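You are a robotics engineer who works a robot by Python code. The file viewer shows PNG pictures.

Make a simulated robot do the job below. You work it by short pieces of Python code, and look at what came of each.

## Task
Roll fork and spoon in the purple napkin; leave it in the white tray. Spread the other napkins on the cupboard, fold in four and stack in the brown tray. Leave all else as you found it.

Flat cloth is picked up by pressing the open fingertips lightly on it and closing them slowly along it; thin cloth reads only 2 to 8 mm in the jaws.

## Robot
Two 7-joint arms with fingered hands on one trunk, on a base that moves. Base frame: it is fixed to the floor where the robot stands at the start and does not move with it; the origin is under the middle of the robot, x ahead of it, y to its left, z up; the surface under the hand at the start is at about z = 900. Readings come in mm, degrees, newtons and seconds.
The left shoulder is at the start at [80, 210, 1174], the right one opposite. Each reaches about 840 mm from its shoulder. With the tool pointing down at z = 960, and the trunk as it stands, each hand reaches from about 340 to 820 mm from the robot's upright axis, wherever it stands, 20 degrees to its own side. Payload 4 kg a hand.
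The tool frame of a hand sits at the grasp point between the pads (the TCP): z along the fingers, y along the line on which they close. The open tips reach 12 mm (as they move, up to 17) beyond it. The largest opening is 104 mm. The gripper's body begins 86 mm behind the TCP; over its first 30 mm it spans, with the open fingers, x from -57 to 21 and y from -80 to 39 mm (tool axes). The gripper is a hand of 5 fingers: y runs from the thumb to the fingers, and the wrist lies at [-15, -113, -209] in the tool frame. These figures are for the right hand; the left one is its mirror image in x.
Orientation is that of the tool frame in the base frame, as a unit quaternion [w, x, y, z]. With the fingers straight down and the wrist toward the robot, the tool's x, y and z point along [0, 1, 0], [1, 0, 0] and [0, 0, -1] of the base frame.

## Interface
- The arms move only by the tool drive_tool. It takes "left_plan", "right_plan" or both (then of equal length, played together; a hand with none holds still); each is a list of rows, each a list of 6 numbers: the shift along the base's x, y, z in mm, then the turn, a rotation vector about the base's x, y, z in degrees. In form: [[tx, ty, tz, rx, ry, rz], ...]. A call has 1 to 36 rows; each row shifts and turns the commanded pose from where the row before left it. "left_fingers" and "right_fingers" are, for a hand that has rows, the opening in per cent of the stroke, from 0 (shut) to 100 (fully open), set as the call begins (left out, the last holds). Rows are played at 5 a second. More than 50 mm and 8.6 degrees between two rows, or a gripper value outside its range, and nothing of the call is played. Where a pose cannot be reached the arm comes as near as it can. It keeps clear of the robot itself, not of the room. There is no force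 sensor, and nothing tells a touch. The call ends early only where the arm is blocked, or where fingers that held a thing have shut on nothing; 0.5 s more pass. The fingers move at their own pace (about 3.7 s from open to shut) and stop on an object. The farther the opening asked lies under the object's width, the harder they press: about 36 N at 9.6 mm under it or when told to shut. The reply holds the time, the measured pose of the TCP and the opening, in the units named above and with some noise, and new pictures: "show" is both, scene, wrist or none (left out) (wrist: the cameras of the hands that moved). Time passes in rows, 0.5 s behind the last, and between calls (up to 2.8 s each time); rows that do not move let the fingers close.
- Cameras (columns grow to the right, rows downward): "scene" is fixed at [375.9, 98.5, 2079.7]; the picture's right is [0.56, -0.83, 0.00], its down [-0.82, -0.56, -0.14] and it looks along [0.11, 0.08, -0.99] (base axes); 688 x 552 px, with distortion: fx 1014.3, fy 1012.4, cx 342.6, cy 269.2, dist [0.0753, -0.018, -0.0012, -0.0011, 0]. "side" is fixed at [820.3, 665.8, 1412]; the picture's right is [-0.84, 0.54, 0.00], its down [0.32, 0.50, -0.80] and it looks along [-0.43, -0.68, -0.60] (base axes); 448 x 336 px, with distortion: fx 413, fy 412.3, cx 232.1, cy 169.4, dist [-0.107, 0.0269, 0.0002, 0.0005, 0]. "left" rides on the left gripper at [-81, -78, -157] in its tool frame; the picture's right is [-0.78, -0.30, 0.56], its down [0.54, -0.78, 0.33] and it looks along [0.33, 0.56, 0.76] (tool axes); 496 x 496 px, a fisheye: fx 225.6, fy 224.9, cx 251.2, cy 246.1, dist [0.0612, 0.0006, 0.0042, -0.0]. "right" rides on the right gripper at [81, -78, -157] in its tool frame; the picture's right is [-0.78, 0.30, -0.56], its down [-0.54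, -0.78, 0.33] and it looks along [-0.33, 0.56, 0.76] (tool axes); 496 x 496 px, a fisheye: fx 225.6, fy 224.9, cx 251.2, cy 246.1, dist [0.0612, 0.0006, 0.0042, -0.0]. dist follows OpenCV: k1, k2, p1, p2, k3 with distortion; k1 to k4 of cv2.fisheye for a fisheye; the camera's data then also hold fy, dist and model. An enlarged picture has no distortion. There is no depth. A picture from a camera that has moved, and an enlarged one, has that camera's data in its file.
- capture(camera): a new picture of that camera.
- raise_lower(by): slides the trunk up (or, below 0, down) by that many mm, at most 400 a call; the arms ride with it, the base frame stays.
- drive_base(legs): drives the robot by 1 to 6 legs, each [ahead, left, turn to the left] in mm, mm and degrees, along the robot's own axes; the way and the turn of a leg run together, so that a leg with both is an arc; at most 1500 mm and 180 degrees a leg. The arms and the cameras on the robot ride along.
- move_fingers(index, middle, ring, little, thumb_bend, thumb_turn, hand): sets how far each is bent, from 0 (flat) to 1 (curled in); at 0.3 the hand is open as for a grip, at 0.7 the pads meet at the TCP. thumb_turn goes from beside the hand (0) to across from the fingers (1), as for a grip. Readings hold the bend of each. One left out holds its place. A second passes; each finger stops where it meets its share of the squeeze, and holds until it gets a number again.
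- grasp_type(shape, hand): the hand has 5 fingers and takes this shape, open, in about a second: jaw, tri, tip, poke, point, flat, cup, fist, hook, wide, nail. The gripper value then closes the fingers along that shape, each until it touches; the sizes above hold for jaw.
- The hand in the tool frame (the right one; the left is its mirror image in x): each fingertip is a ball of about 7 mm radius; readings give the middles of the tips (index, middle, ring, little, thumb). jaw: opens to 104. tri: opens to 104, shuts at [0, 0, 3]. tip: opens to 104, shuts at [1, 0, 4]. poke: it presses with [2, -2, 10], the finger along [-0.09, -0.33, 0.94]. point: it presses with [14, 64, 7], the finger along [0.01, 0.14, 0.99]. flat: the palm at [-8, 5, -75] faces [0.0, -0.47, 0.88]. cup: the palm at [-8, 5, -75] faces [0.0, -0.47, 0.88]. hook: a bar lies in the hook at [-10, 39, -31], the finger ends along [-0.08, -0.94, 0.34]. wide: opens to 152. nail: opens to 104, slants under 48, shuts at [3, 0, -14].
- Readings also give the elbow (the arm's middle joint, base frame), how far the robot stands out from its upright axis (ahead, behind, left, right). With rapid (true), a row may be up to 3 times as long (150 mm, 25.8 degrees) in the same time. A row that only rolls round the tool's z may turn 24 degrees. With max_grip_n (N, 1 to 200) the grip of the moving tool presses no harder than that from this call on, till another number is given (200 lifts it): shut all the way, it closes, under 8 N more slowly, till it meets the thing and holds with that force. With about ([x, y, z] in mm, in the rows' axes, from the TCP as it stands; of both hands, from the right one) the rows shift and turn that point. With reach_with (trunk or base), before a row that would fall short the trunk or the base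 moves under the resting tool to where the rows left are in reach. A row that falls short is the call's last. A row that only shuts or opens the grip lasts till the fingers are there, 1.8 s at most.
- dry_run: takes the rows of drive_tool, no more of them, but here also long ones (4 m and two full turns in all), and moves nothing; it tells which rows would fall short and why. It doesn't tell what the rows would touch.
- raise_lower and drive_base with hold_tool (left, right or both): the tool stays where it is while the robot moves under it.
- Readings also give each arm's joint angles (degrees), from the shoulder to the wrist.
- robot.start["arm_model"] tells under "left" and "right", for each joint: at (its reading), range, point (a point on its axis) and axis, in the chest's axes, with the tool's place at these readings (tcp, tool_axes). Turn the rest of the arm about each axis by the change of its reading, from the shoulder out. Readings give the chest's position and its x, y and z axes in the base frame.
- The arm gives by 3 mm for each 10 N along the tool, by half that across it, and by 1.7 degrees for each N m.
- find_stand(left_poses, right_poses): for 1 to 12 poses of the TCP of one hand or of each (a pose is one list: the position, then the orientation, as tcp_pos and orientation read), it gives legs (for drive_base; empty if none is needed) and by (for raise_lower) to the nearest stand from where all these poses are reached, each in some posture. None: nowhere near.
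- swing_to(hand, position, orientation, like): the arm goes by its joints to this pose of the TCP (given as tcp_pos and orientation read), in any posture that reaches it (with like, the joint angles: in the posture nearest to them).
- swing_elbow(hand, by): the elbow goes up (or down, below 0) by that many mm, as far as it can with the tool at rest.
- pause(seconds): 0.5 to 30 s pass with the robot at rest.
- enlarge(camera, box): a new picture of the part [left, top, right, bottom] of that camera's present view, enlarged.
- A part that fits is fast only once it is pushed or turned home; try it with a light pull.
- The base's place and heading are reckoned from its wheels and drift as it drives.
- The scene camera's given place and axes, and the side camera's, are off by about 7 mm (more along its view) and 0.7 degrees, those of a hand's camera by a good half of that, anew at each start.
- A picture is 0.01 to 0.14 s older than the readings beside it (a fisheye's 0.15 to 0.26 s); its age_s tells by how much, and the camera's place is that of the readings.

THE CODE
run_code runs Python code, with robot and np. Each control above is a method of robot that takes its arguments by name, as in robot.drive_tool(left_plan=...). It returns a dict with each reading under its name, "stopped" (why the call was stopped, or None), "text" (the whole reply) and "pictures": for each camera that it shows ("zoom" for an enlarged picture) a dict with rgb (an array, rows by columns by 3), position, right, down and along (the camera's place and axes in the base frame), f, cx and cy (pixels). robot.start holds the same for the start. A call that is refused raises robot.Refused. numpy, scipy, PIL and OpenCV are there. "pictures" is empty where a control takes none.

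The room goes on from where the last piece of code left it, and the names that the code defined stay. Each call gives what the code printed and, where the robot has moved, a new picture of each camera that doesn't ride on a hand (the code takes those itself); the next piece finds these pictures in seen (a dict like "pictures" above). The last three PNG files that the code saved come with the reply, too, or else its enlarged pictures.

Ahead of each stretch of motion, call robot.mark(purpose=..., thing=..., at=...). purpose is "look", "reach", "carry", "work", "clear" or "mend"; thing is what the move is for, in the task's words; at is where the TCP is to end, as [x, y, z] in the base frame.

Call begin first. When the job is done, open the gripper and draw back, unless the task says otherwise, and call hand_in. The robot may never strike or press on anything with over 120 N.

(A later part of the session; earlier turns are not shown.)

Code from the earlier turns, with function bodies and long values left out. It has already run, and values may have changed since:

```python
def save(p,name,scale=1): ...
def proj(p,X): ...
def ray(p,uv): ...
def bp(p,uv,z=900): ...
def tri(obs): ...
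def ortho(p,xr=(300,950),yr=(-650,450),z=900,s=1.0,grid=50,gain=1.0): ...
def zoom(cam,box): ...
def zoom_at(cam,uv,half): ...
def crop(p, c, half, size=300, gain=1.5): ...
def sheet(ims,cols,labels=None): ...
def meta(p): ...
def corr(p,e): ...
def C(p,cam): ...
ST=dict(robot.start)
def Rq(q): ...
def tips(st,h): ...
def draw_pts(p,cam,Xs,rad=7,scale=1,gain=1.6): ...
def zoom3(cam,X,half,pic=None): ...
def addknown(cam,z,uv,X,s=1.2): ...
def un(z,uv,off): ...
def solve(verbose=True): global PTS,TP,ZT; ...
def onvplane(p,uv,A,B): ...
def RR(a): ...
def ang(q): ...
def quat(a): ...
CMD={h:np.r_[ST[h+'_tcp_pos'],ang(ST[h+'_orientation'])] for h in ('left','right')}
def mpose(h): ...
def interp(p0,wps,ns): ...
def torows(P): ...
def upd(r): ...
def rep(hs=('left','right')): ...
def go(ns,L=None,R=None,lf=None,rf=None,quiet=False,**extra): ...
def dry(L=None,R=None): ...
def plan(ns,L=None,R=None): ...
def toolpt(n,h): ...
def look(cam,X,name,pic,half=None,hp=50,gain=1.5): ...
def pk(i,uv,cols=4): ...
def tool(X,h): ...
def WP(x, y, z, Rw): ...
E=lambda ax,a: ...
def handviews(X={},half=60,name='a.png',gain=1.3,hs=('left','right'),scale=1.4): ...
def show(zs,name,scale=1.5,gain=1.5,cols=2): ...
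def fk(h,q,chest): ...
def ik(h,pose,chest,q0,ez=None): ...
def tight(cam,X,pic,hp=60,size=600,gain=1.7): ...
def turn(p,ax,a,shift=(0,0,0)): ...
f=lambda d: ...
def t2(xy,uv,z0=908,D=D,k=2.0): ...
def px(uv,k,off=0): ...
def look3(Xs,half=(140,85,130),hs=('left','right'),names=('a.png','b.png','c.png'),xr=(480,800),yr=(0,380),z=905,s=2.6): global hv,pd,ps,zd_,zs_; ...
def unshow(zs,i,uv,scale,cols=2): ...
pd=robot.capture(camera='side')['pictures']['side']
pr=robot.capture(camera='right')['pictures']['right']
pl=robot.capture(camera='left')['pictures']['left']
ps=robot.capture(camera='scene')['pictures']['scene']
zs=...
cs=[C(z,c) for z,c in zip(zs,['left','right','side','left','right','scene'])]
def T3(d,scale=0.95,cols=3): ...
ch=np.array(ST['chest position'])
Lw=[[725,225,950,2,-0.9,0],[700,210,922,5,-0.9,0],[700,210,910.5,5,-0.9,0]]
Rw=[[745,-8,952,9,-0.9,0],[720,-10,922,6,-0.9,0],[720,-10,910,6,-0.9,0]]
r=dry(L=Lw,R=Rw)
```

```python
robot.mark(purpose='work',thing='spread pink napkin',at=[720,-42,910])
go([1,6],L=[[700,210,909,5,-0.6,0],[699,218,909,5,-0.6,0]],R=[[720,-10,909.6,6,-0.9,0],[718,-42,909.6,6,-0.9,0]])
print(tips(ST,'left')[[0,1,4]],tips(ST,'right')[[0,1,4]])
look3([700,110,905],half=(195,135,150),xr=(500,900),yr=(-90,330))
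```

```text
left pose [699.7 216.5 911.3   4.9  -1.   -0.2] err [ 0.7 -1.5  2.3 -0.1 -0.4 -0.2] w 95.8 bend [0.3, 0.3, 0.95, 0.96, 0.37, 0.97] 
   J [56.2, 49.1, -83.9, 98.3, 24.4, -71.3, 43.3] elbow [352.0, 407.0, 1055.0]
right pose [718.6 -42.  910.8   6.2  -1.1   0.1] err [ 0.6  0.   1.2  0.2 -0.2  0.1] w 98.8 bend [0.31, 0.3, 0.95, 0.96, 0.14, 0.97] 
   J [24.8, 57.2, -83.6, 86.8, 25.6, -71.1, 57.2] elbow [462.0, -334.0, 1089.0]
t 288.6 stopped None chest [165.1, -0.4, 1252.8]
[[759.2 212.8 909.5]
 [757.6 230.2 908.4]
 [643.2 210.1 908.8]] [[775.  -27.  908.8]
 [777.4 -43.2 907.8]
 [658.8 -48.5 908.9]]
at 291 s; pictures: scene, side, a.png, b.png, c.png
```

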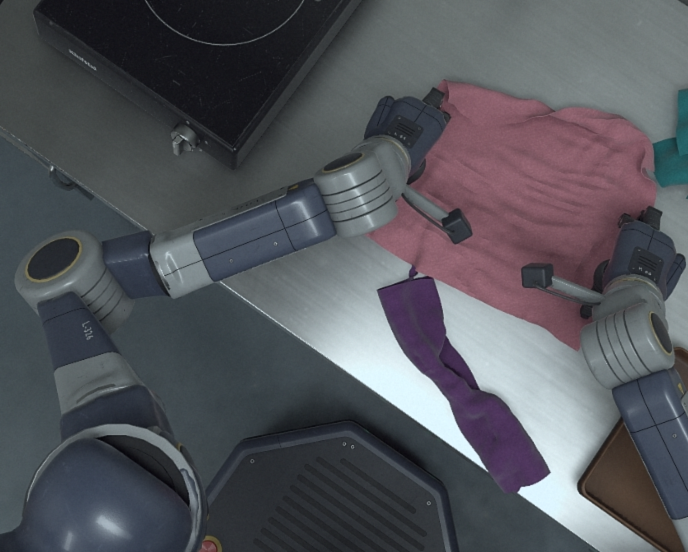

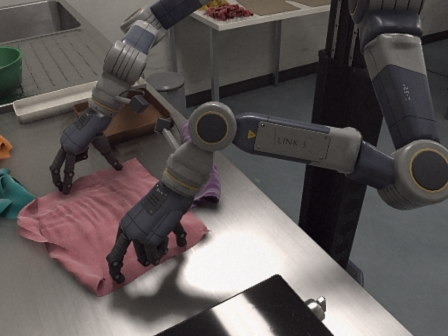

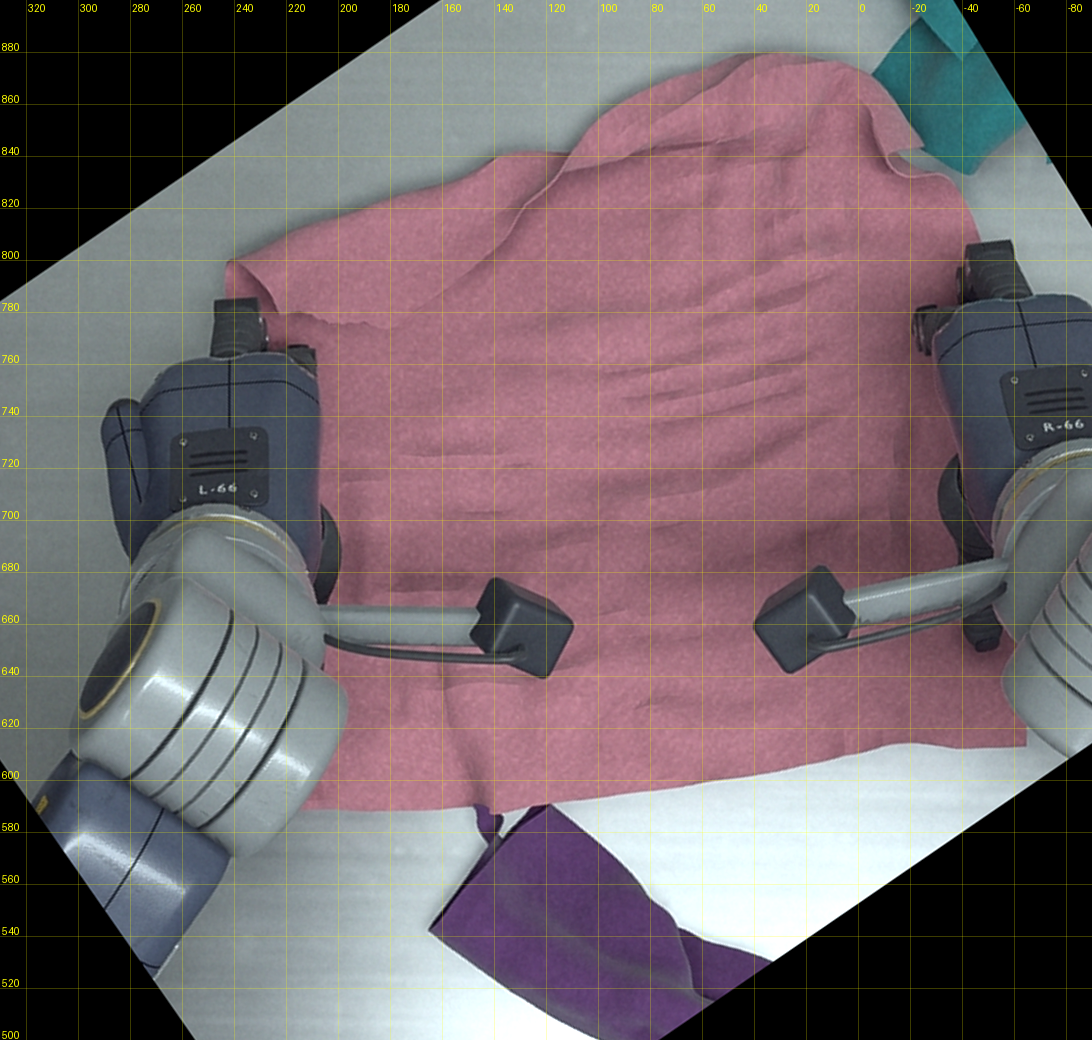

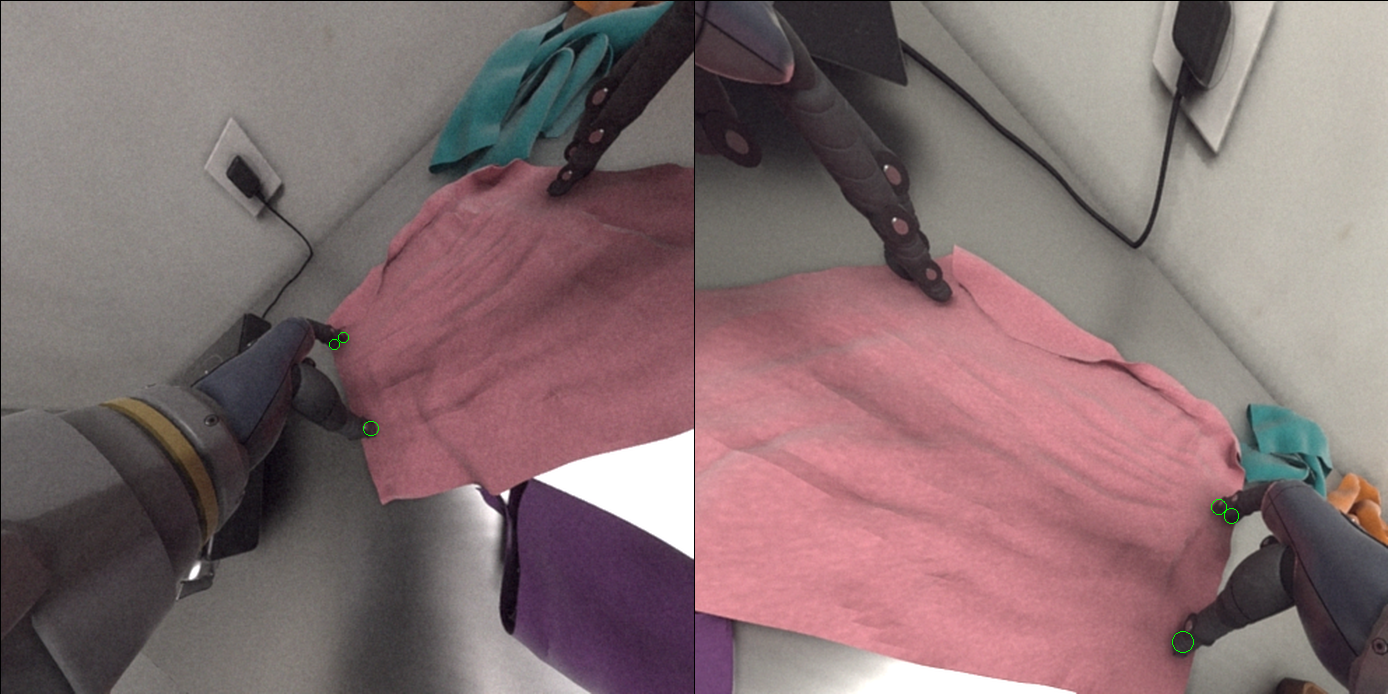

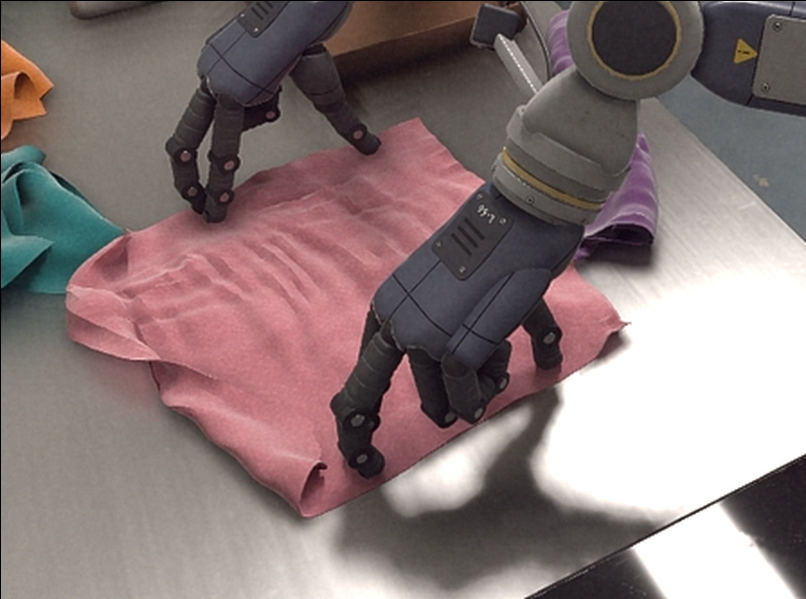

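```python
def half(o): return 7.5+0.52*o
def tp(th,yaw,o,z,pitch):
    u=np.array([np.cos(np.radians(yaw)),np.sin(np.radians(yaw))]); p=np.array(th)+u*half(o)
    return [p[0],p[1],z,yaw,pitch,0]
th=(762,172)
Lw=[[700,217,928,6,-1,0],tp(th,30,10,930,-4),tp(th,30,10,910.5,-5)]
r=dry(L=Lw)
robot.mark(purpose='work',thing='spread pink napkin, far left flap',at=Lw[-1][:3])
go([3,11,3],L=Lw,lf=10,max_grip_n=12)
print(tips(ST,'left')[[0,1,4]])
go([7],L=[tp(th,30,45,910.3,-2.2)],lf=45)
print(tips(ST,'left')[[0,1,4]])
pd=robot.capture(camera='side')['pictures']['side']; pr=robot.capture(camera='right')['pictures']['right']; pl=robot.capture(camera='left')['pictures']['left']
zs=[zoom3('left',[810,195,905],80,pl),zoom3('right',[810,195,905],50,pr)]
show(zs,'a.png',1.5,1.2)
```

```text
every row is in reach
left fingertips at the last pose, as now bent (base frame): [[829.0, 200.0, 912.0], [821.0, 216.0, 911.0], [751.0, 194.0, 964.0], [743.0, 203.0, 970.0], [722.0, 148.0, 903.0]]
left pose [773.2 176.9 913.3  30.1  -5.1   0.1] err [ 0.2 -1.4  2.8  0.1 -0.1  0.1] w 11.5 bend [0.67, 0.66, 0.95, 0.96, 0.66, 1.0] 
   J [28.1, 53.2, -73.5, 78.6, 10.2, -83.3, 73.2] elbow [443.0, 337.0, 1069.0]
t 295.7 stopped None chest [164.8, -0.7, 1252.8]
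[[788.  176.8 910.3]
 [779.4 190.6 910.4]
 [762.5 172.7 909.6]]
left pose [789.9 186.5 912.4  30.3  -2.2  -0.1] err [ 1.1 -0.9  2.1  0.3  0.  -0.1] w 28.9 bend [0.6, 0.61, 0.99, 1.0, 0.59, 1.0] 
   J [26.9, 55.2, -70.5, 73.3, 14.4, -81.1, 69.8] elbow [451.0, 335.0, 1076.0]
t 297.8 stopped None chest [165.6, -0.6, 1252.7]
[[811.1 189.4 909.9]
 [802.4 203.8 910.2]
 [772.9 174.7 910.4]]
at 299 s; pictures: scene, side, a.png
```

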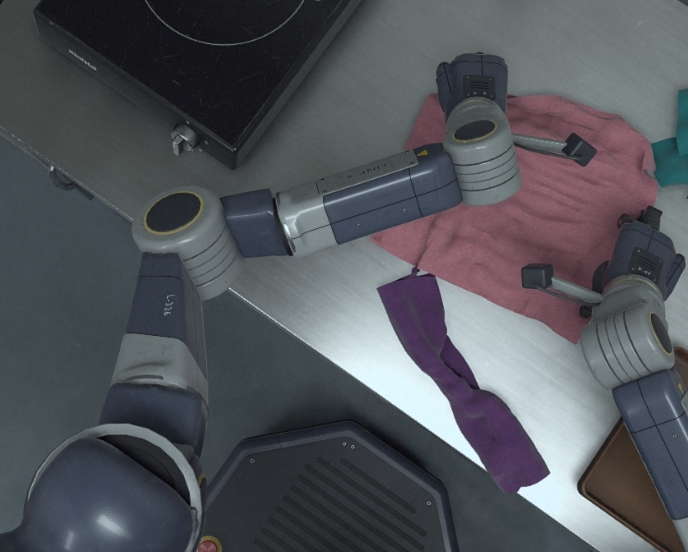

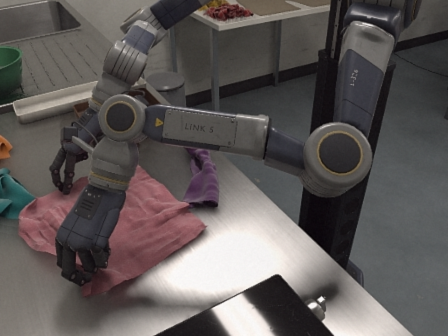

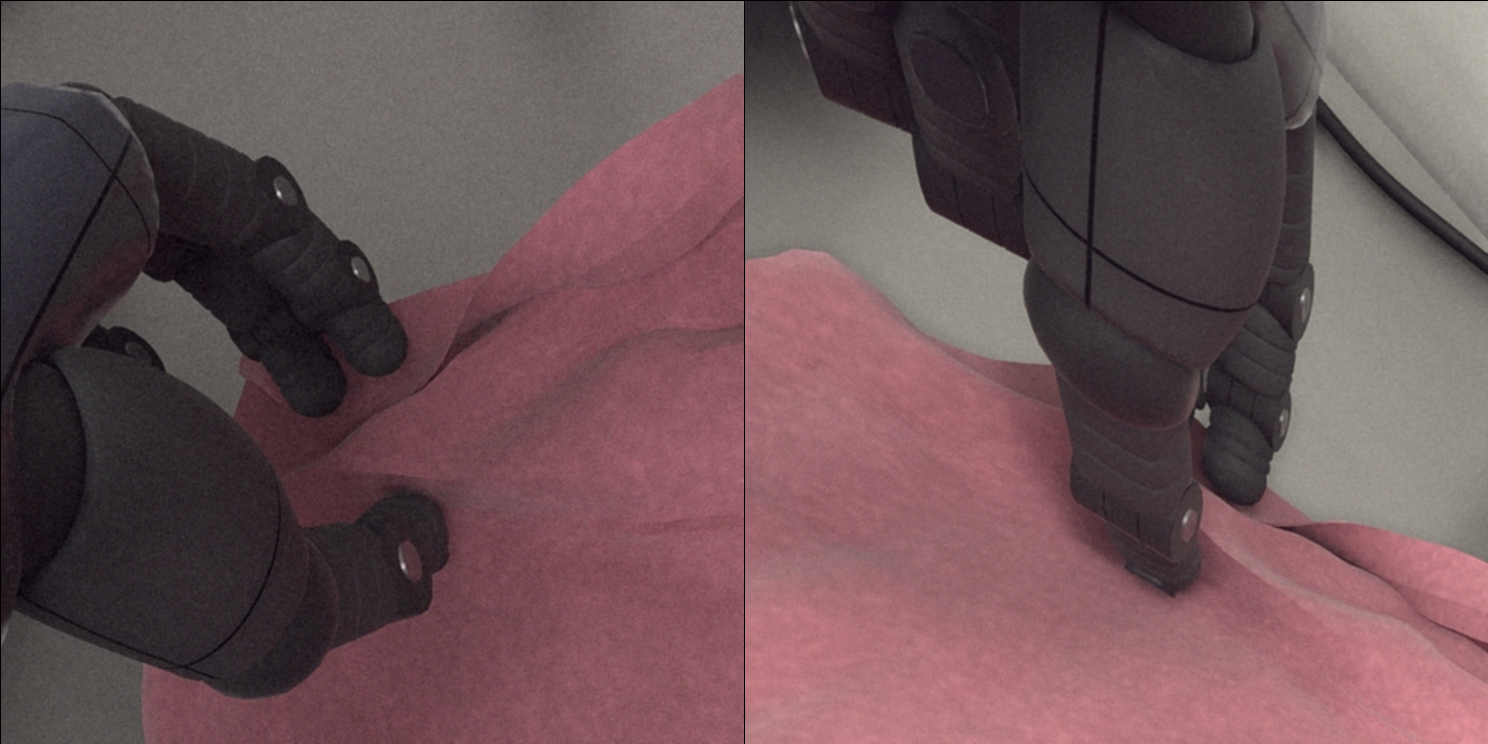

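```python
pd=robot.capture(camera='side')['pictures']['side']; r=robot.capture(camera='left'); pl=r['pictures']['left']; ps=robot.capture(camera='scene')['pictures']['scene']
print({k:r[k] for k in r if 'left' in k})
zs=[zoom3('left',[810,195,905],62,pl),zoom3('side',[810,195,905],55,pd)]
show(zs,'a.png',1.6,1.3)
ortho(C(zoom3('scene',[740,130,905],180,ps),'scene'),(540,900),(-90,300),903,2.6,20,1.5).save('b.png')
```

```text
{}
at 299 s; pictures: a.png, b.png
```

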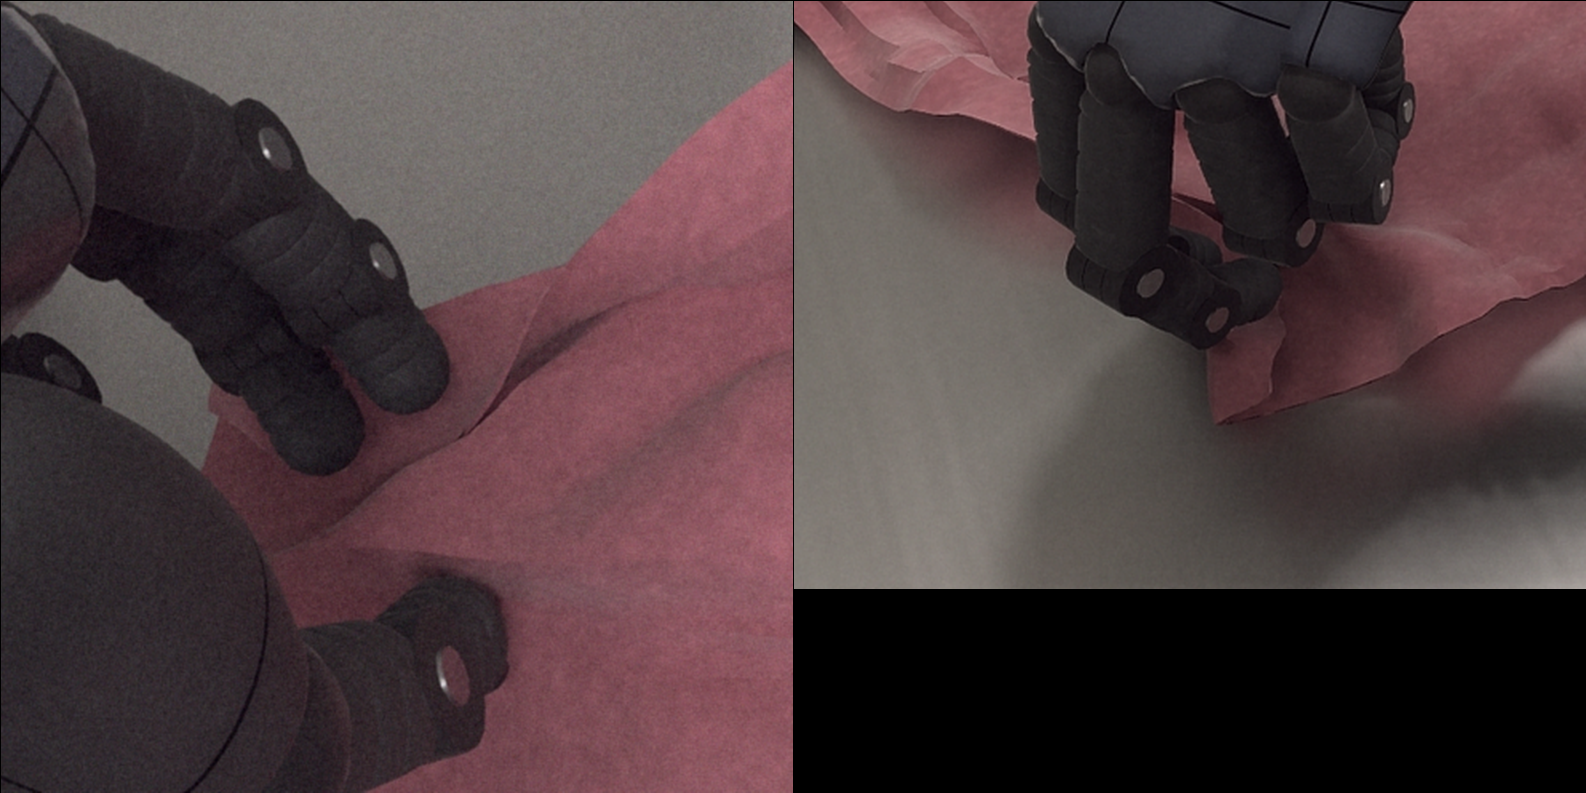

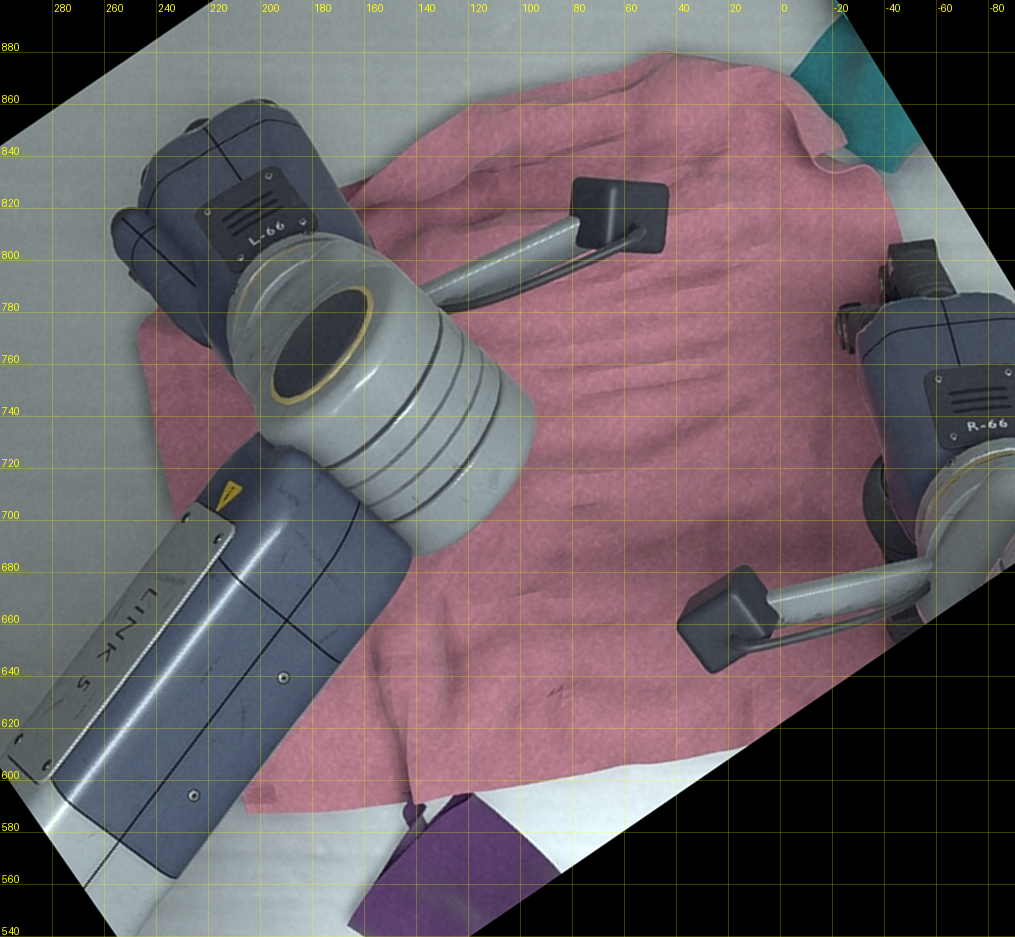

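```python
upd(robot.pause(seconds=0.5)); rep(('left',)); T=tips(ST,'left')[[0,1,4]]; print(T)
hv=handviews(X={'left':[805,195,905]},half=55,name='a.png',hs=('left',),gain=1.3,scale=1.8)
```

```text
left pose [790.2 186.6 912.6  30.3  -2.2  -0.1] err [ 1.4 -0.8  2.3  0.3  0.  -0.1] w 27.4 bend [0.61, 0.62, 0.96, 0.97, 0.59, 1.0] 
   J [26.9, 55.2, -70.4, 73.2, 14.4, -81.1, 69.8] elbow [451.0, 335.0, 1076.0]
t 299.8 stopped None chest [165.4, -0.6, 1252.7]
[[811.  189.5 910.1]
 [801.1 203.6 910.7]
 [773.2 174.8 910.6]]
at 300 s; pictures: scene, side, a.png
```

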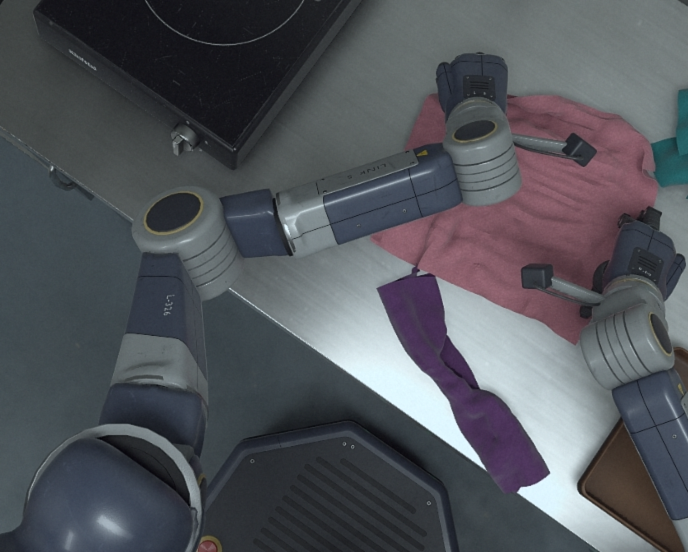

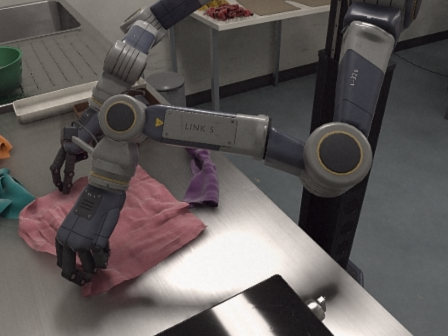

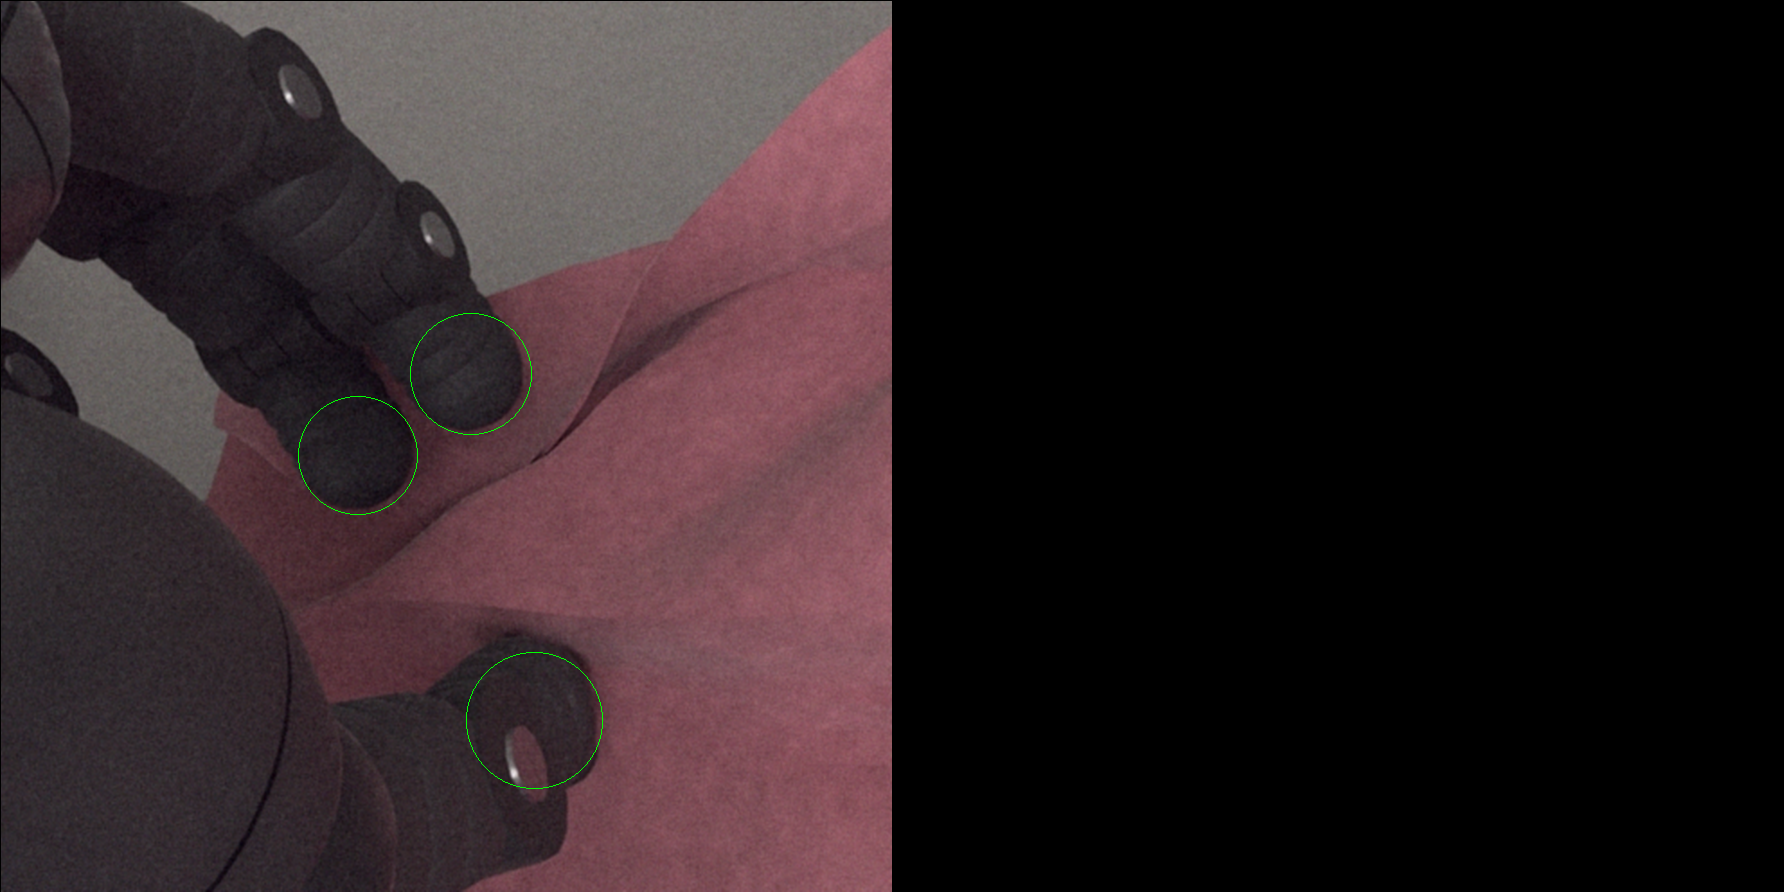

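```python
th=(767,173)
go([2,8],L=[[790,187,911.6,30,-1.5,0],tp(th,30,75,911,-1.0)],lf=75,max_grip_n=200)
T=tips(ST,'left')[[0,1,4]]; print(T)
pd=robot.capture(camera='side')['pictures']['side']; r=robot.capture(camera='left'); pl=r['pictures']['left']
zs=[zoom3('left',[815,200,905],80,pl),zoom3('side',[820,200,905],55,pd)]
show(zs,'a.png',1.6,1.3)
```

```text
left pose [807.9 194.7 913.   30.1  -0.8  -0.3] err [ 0.6 -1.6  2.   0.1  0.2 -0.3] w 69.6 bend [0.43, 0.44, 0.97, 0.99, 0.43, 0.99] 
   J [25.6, 57.8, -69.6, 67.8, 18.0, -78.1, 67.6] elbow [461.0, 334.0, 1088.0]
t 302.3 stopped None chest [165.3, -0.6, 1253.2]
[[848.1 207.9 909.3]
 [838.1 222.6 909.4]
 [774.8 173.9 908.6]]
at 302 s; pictures: scene, side, a.png
```

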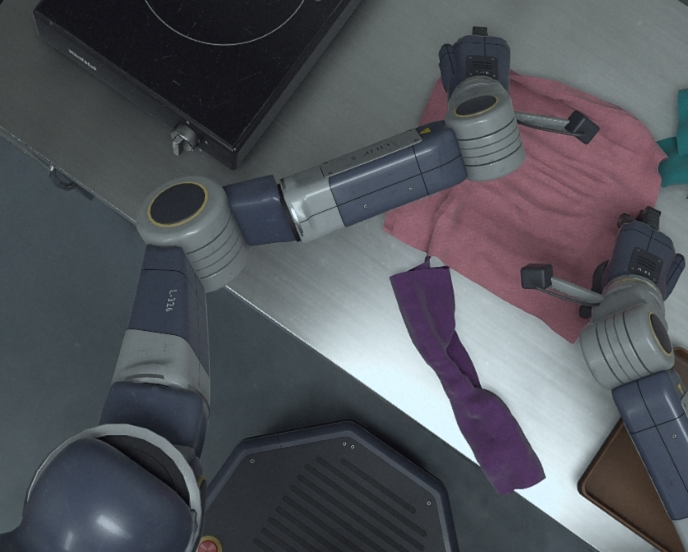

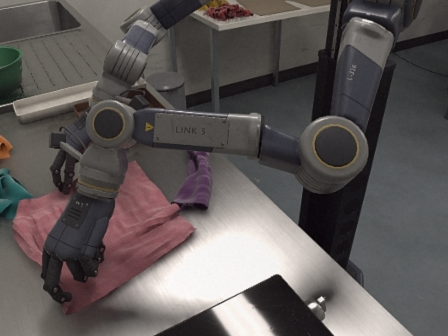

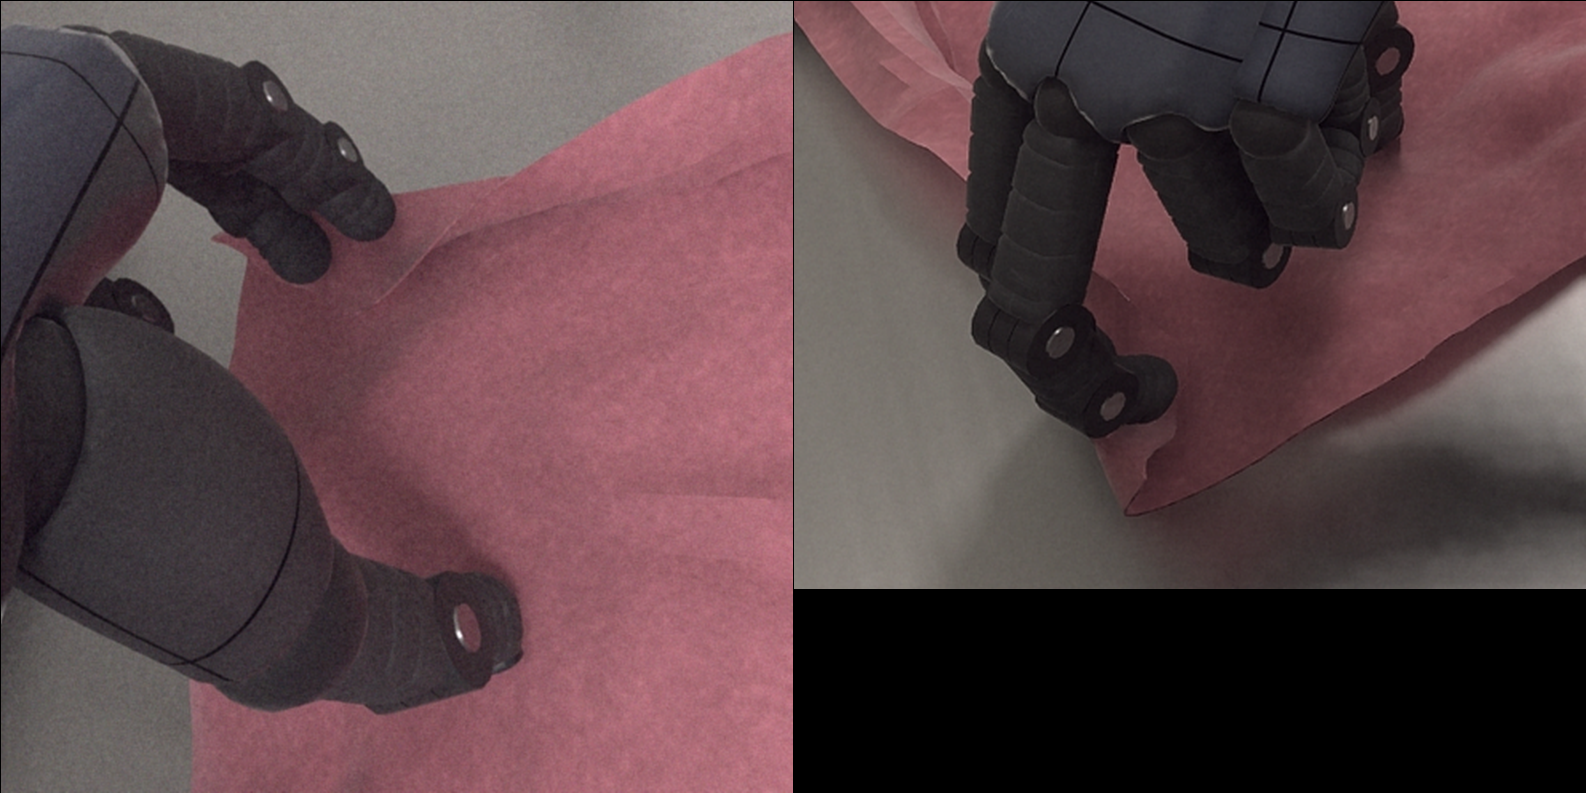

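```python
u=np.array([np.cos(np.radians(30)),np.sin(np.radians(30))])
p0=CMD['left'][:2].copy(); p1=p0-u*14
go([2],L=[[p0[0],p0[1],909.8,30,-1.7,0]],quiet=True); print(mpose('left'),tips(ST,'left')[[0,1,4]])
go([6],L=[[p1[0],p1[1],909,30,-1.6,0]],lf=100)
T=tips(ST,'left')[[0,1,4]]; print(T)
pd=robot.capture(camera='side')['pictures']['side']; r=robot.capture(camera='left'); pl=r['pictures']['left']
zs=[zoom3('left',[815,200,905],90,pl),zoom3('side',[820,200,905],55,pd)]
show(zs,'a.png',1.6,1.3)
```

```text
[808.8 194.9 913.1  30.1  -1.3  -0. ] [[849.2 208.1 910.1]
 [839.7 223.3 909.2]
 [773.7 173.3 908.7]]
left pose [795.7 188.1 910.9  30.1  -1.7   0. ] err [ 0.6 -1.2  1.9  0.1 -0.1  0. ] w 102.9 bend [0.31, 0.28, 0.95, 0.96, 0.3, 0.97] 
   J [26.4, 56.2, -70.5, 71.2, 15.8, -79.9, 69.3] elbow [455.0, 335.0, 1081.0]
t 304.9 stopped None chest [165.5, -0.6, 1253.2]
[[847.6 209.5 908.3]
 [844.8 227.  908.7]
 [743.3 157.3 908.1]]
at 305 s; pictures: scene, side, a.png
```

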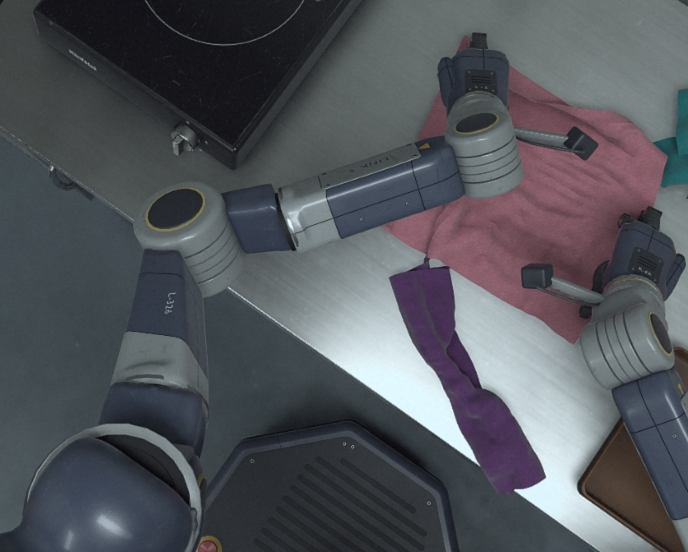

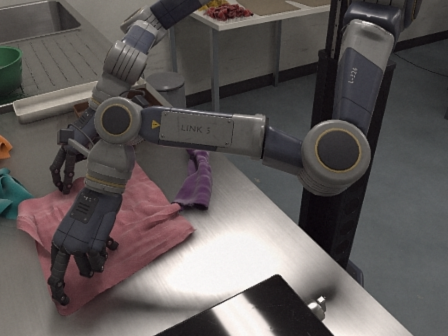

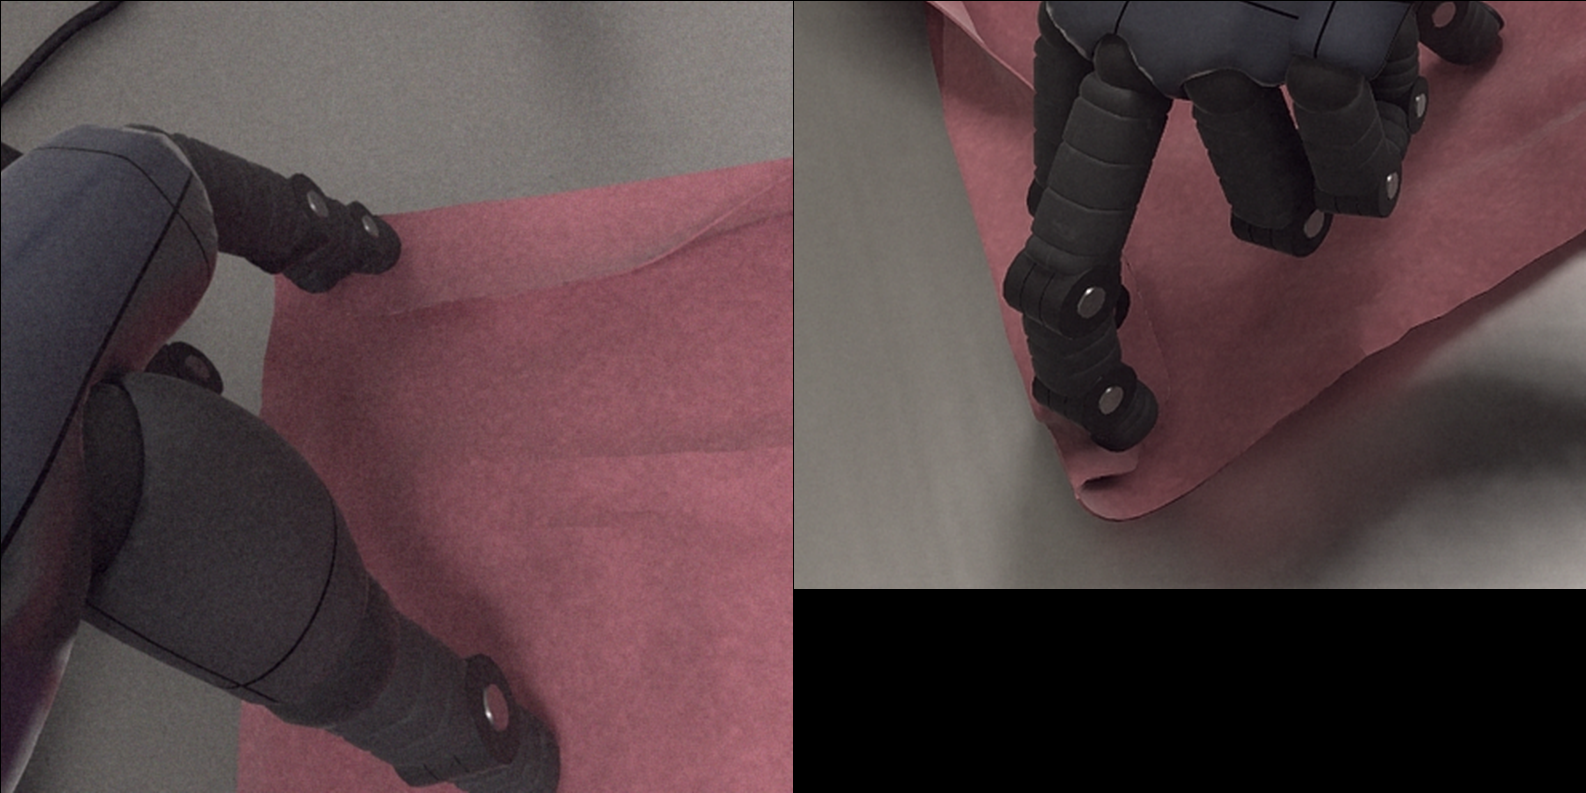

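```python
robot.mark(purpose='clear',thing='pink napkin',at=[815,275,965])
go([3,6],L=[[797,190,932,28,-1,0],[820,272,965,0,0,0]],R=[[718,-42,932,6,-1,0],[800,-55,975,10,0,0]],lf=45,rf=45)
look3([735,100,905],half=(205,135,150),xr=(540,940),yr=(-110,310))
hv2=handviews(X={'left':[835,195,905],'right':[850,20,905]},half=75,name='b.png',gain=1.15,scale=1.7)
```

```text
left pose [821.3 271.4 963.5   0.3  -0.1  -0.1] err [ 1.3 -0.6 -1.5  0.3 -0.1 -0.1] w 46.2 bend [0.52, 0.53, 0.95, 0.96, 0.52, 1.0] 
   J [41.0, 63.3, -65.8, 68.7, 43.3, -65.1, 20.9] elbow [431.0, 396.0, 1110.0]
right pose [800.9 -55.  973.9   9.7   0.    0. ] err [ 0.9  0.  -1.1 -0.3  0.   0. ] w 47.0 bend [0.52, 0.52, 0.95, 0.96, 0.52, 1.0] 
   J [18.9, 69.4, -74.7, 70.7, 41.9, -67.5, 41.0] elbow [500.0, -320.0, 1142.0]
t 307.9 stopped None chest [167.1, 0.1, 1251.9]
at 308 s; pictures: scene, side, a.png, c.png, b.png
```

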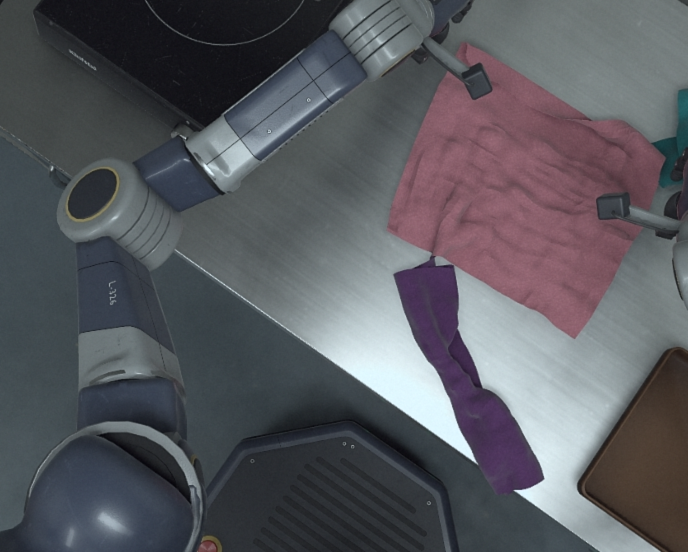

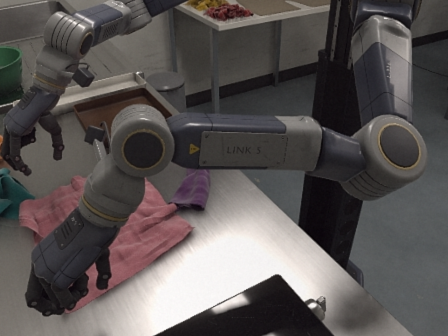

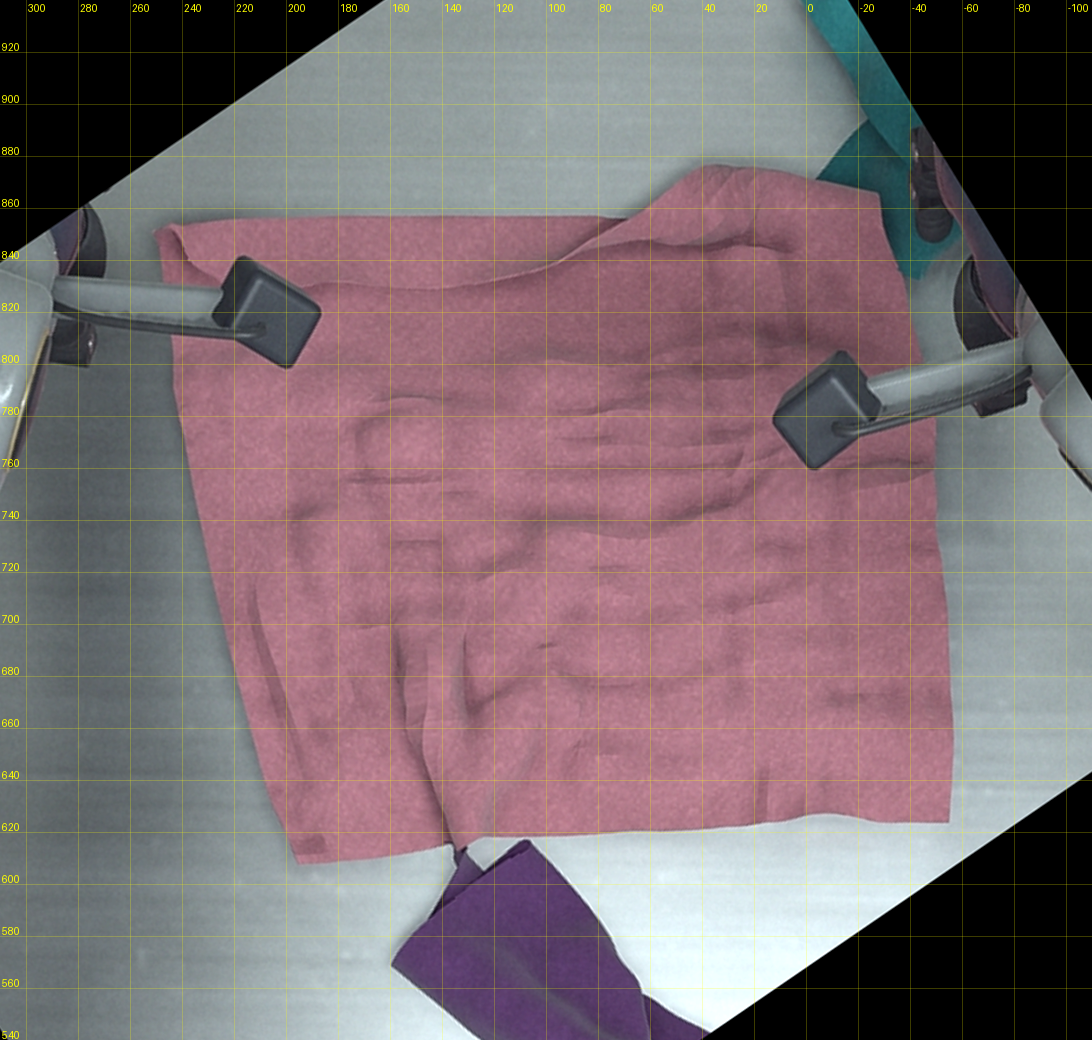

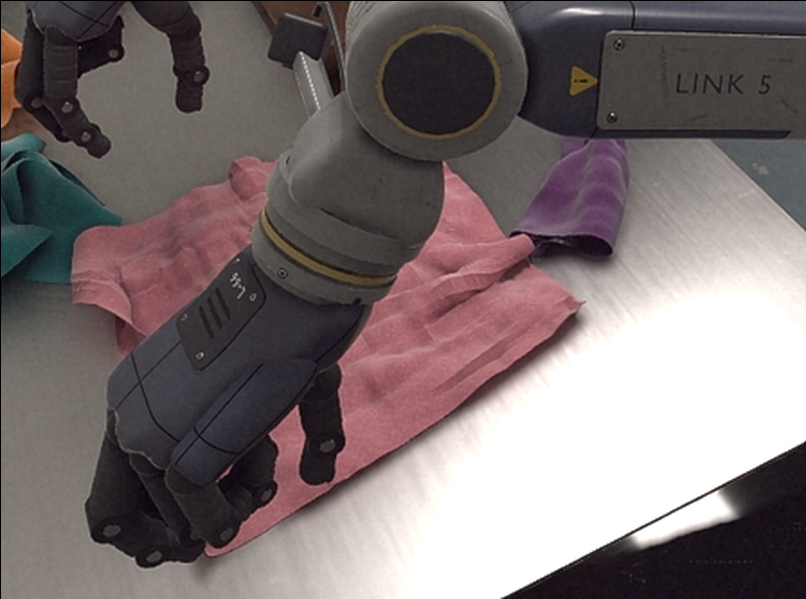

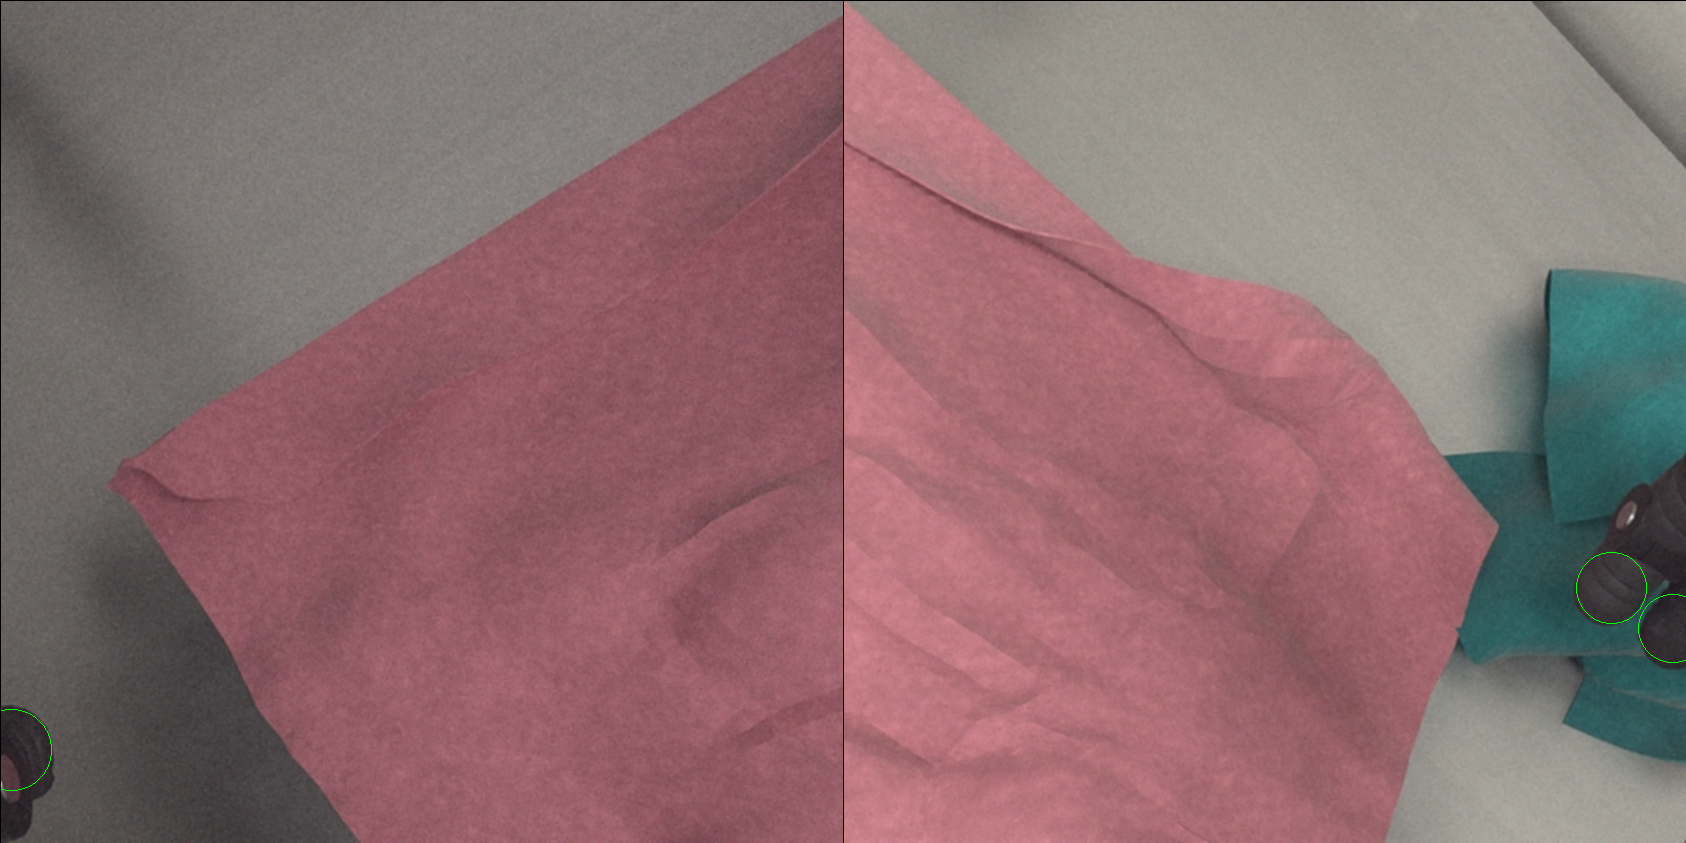

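```python
pd=robot.capture(camera='side')['pictures']['side']; pr=robot.capture(camera='right')['pictures']['right']; pl=robot.capture(camera='left')['pictures']['left']; ps=robot.capture(camera='scene')['pictures']['scene']
zs=[zoom3('left',[842,228,905],30,pl),zoom3('right',[858,-10,908],30,pr),zoom3('side',[860,35,910],32,pd),zoom3('left',[850,70,910],36,pl),zoom3('right',[850,80,908],42,pr),zoom3('scene',[850,70,908],60,ps)]
cs=[C(z,c) for z,c in zip(zs,['left','right','side','left','right','scene'])]
show(zs,'a.png',0.95,1.3,cols=3)
```

```text
at 308 s; pictures: a.png
```

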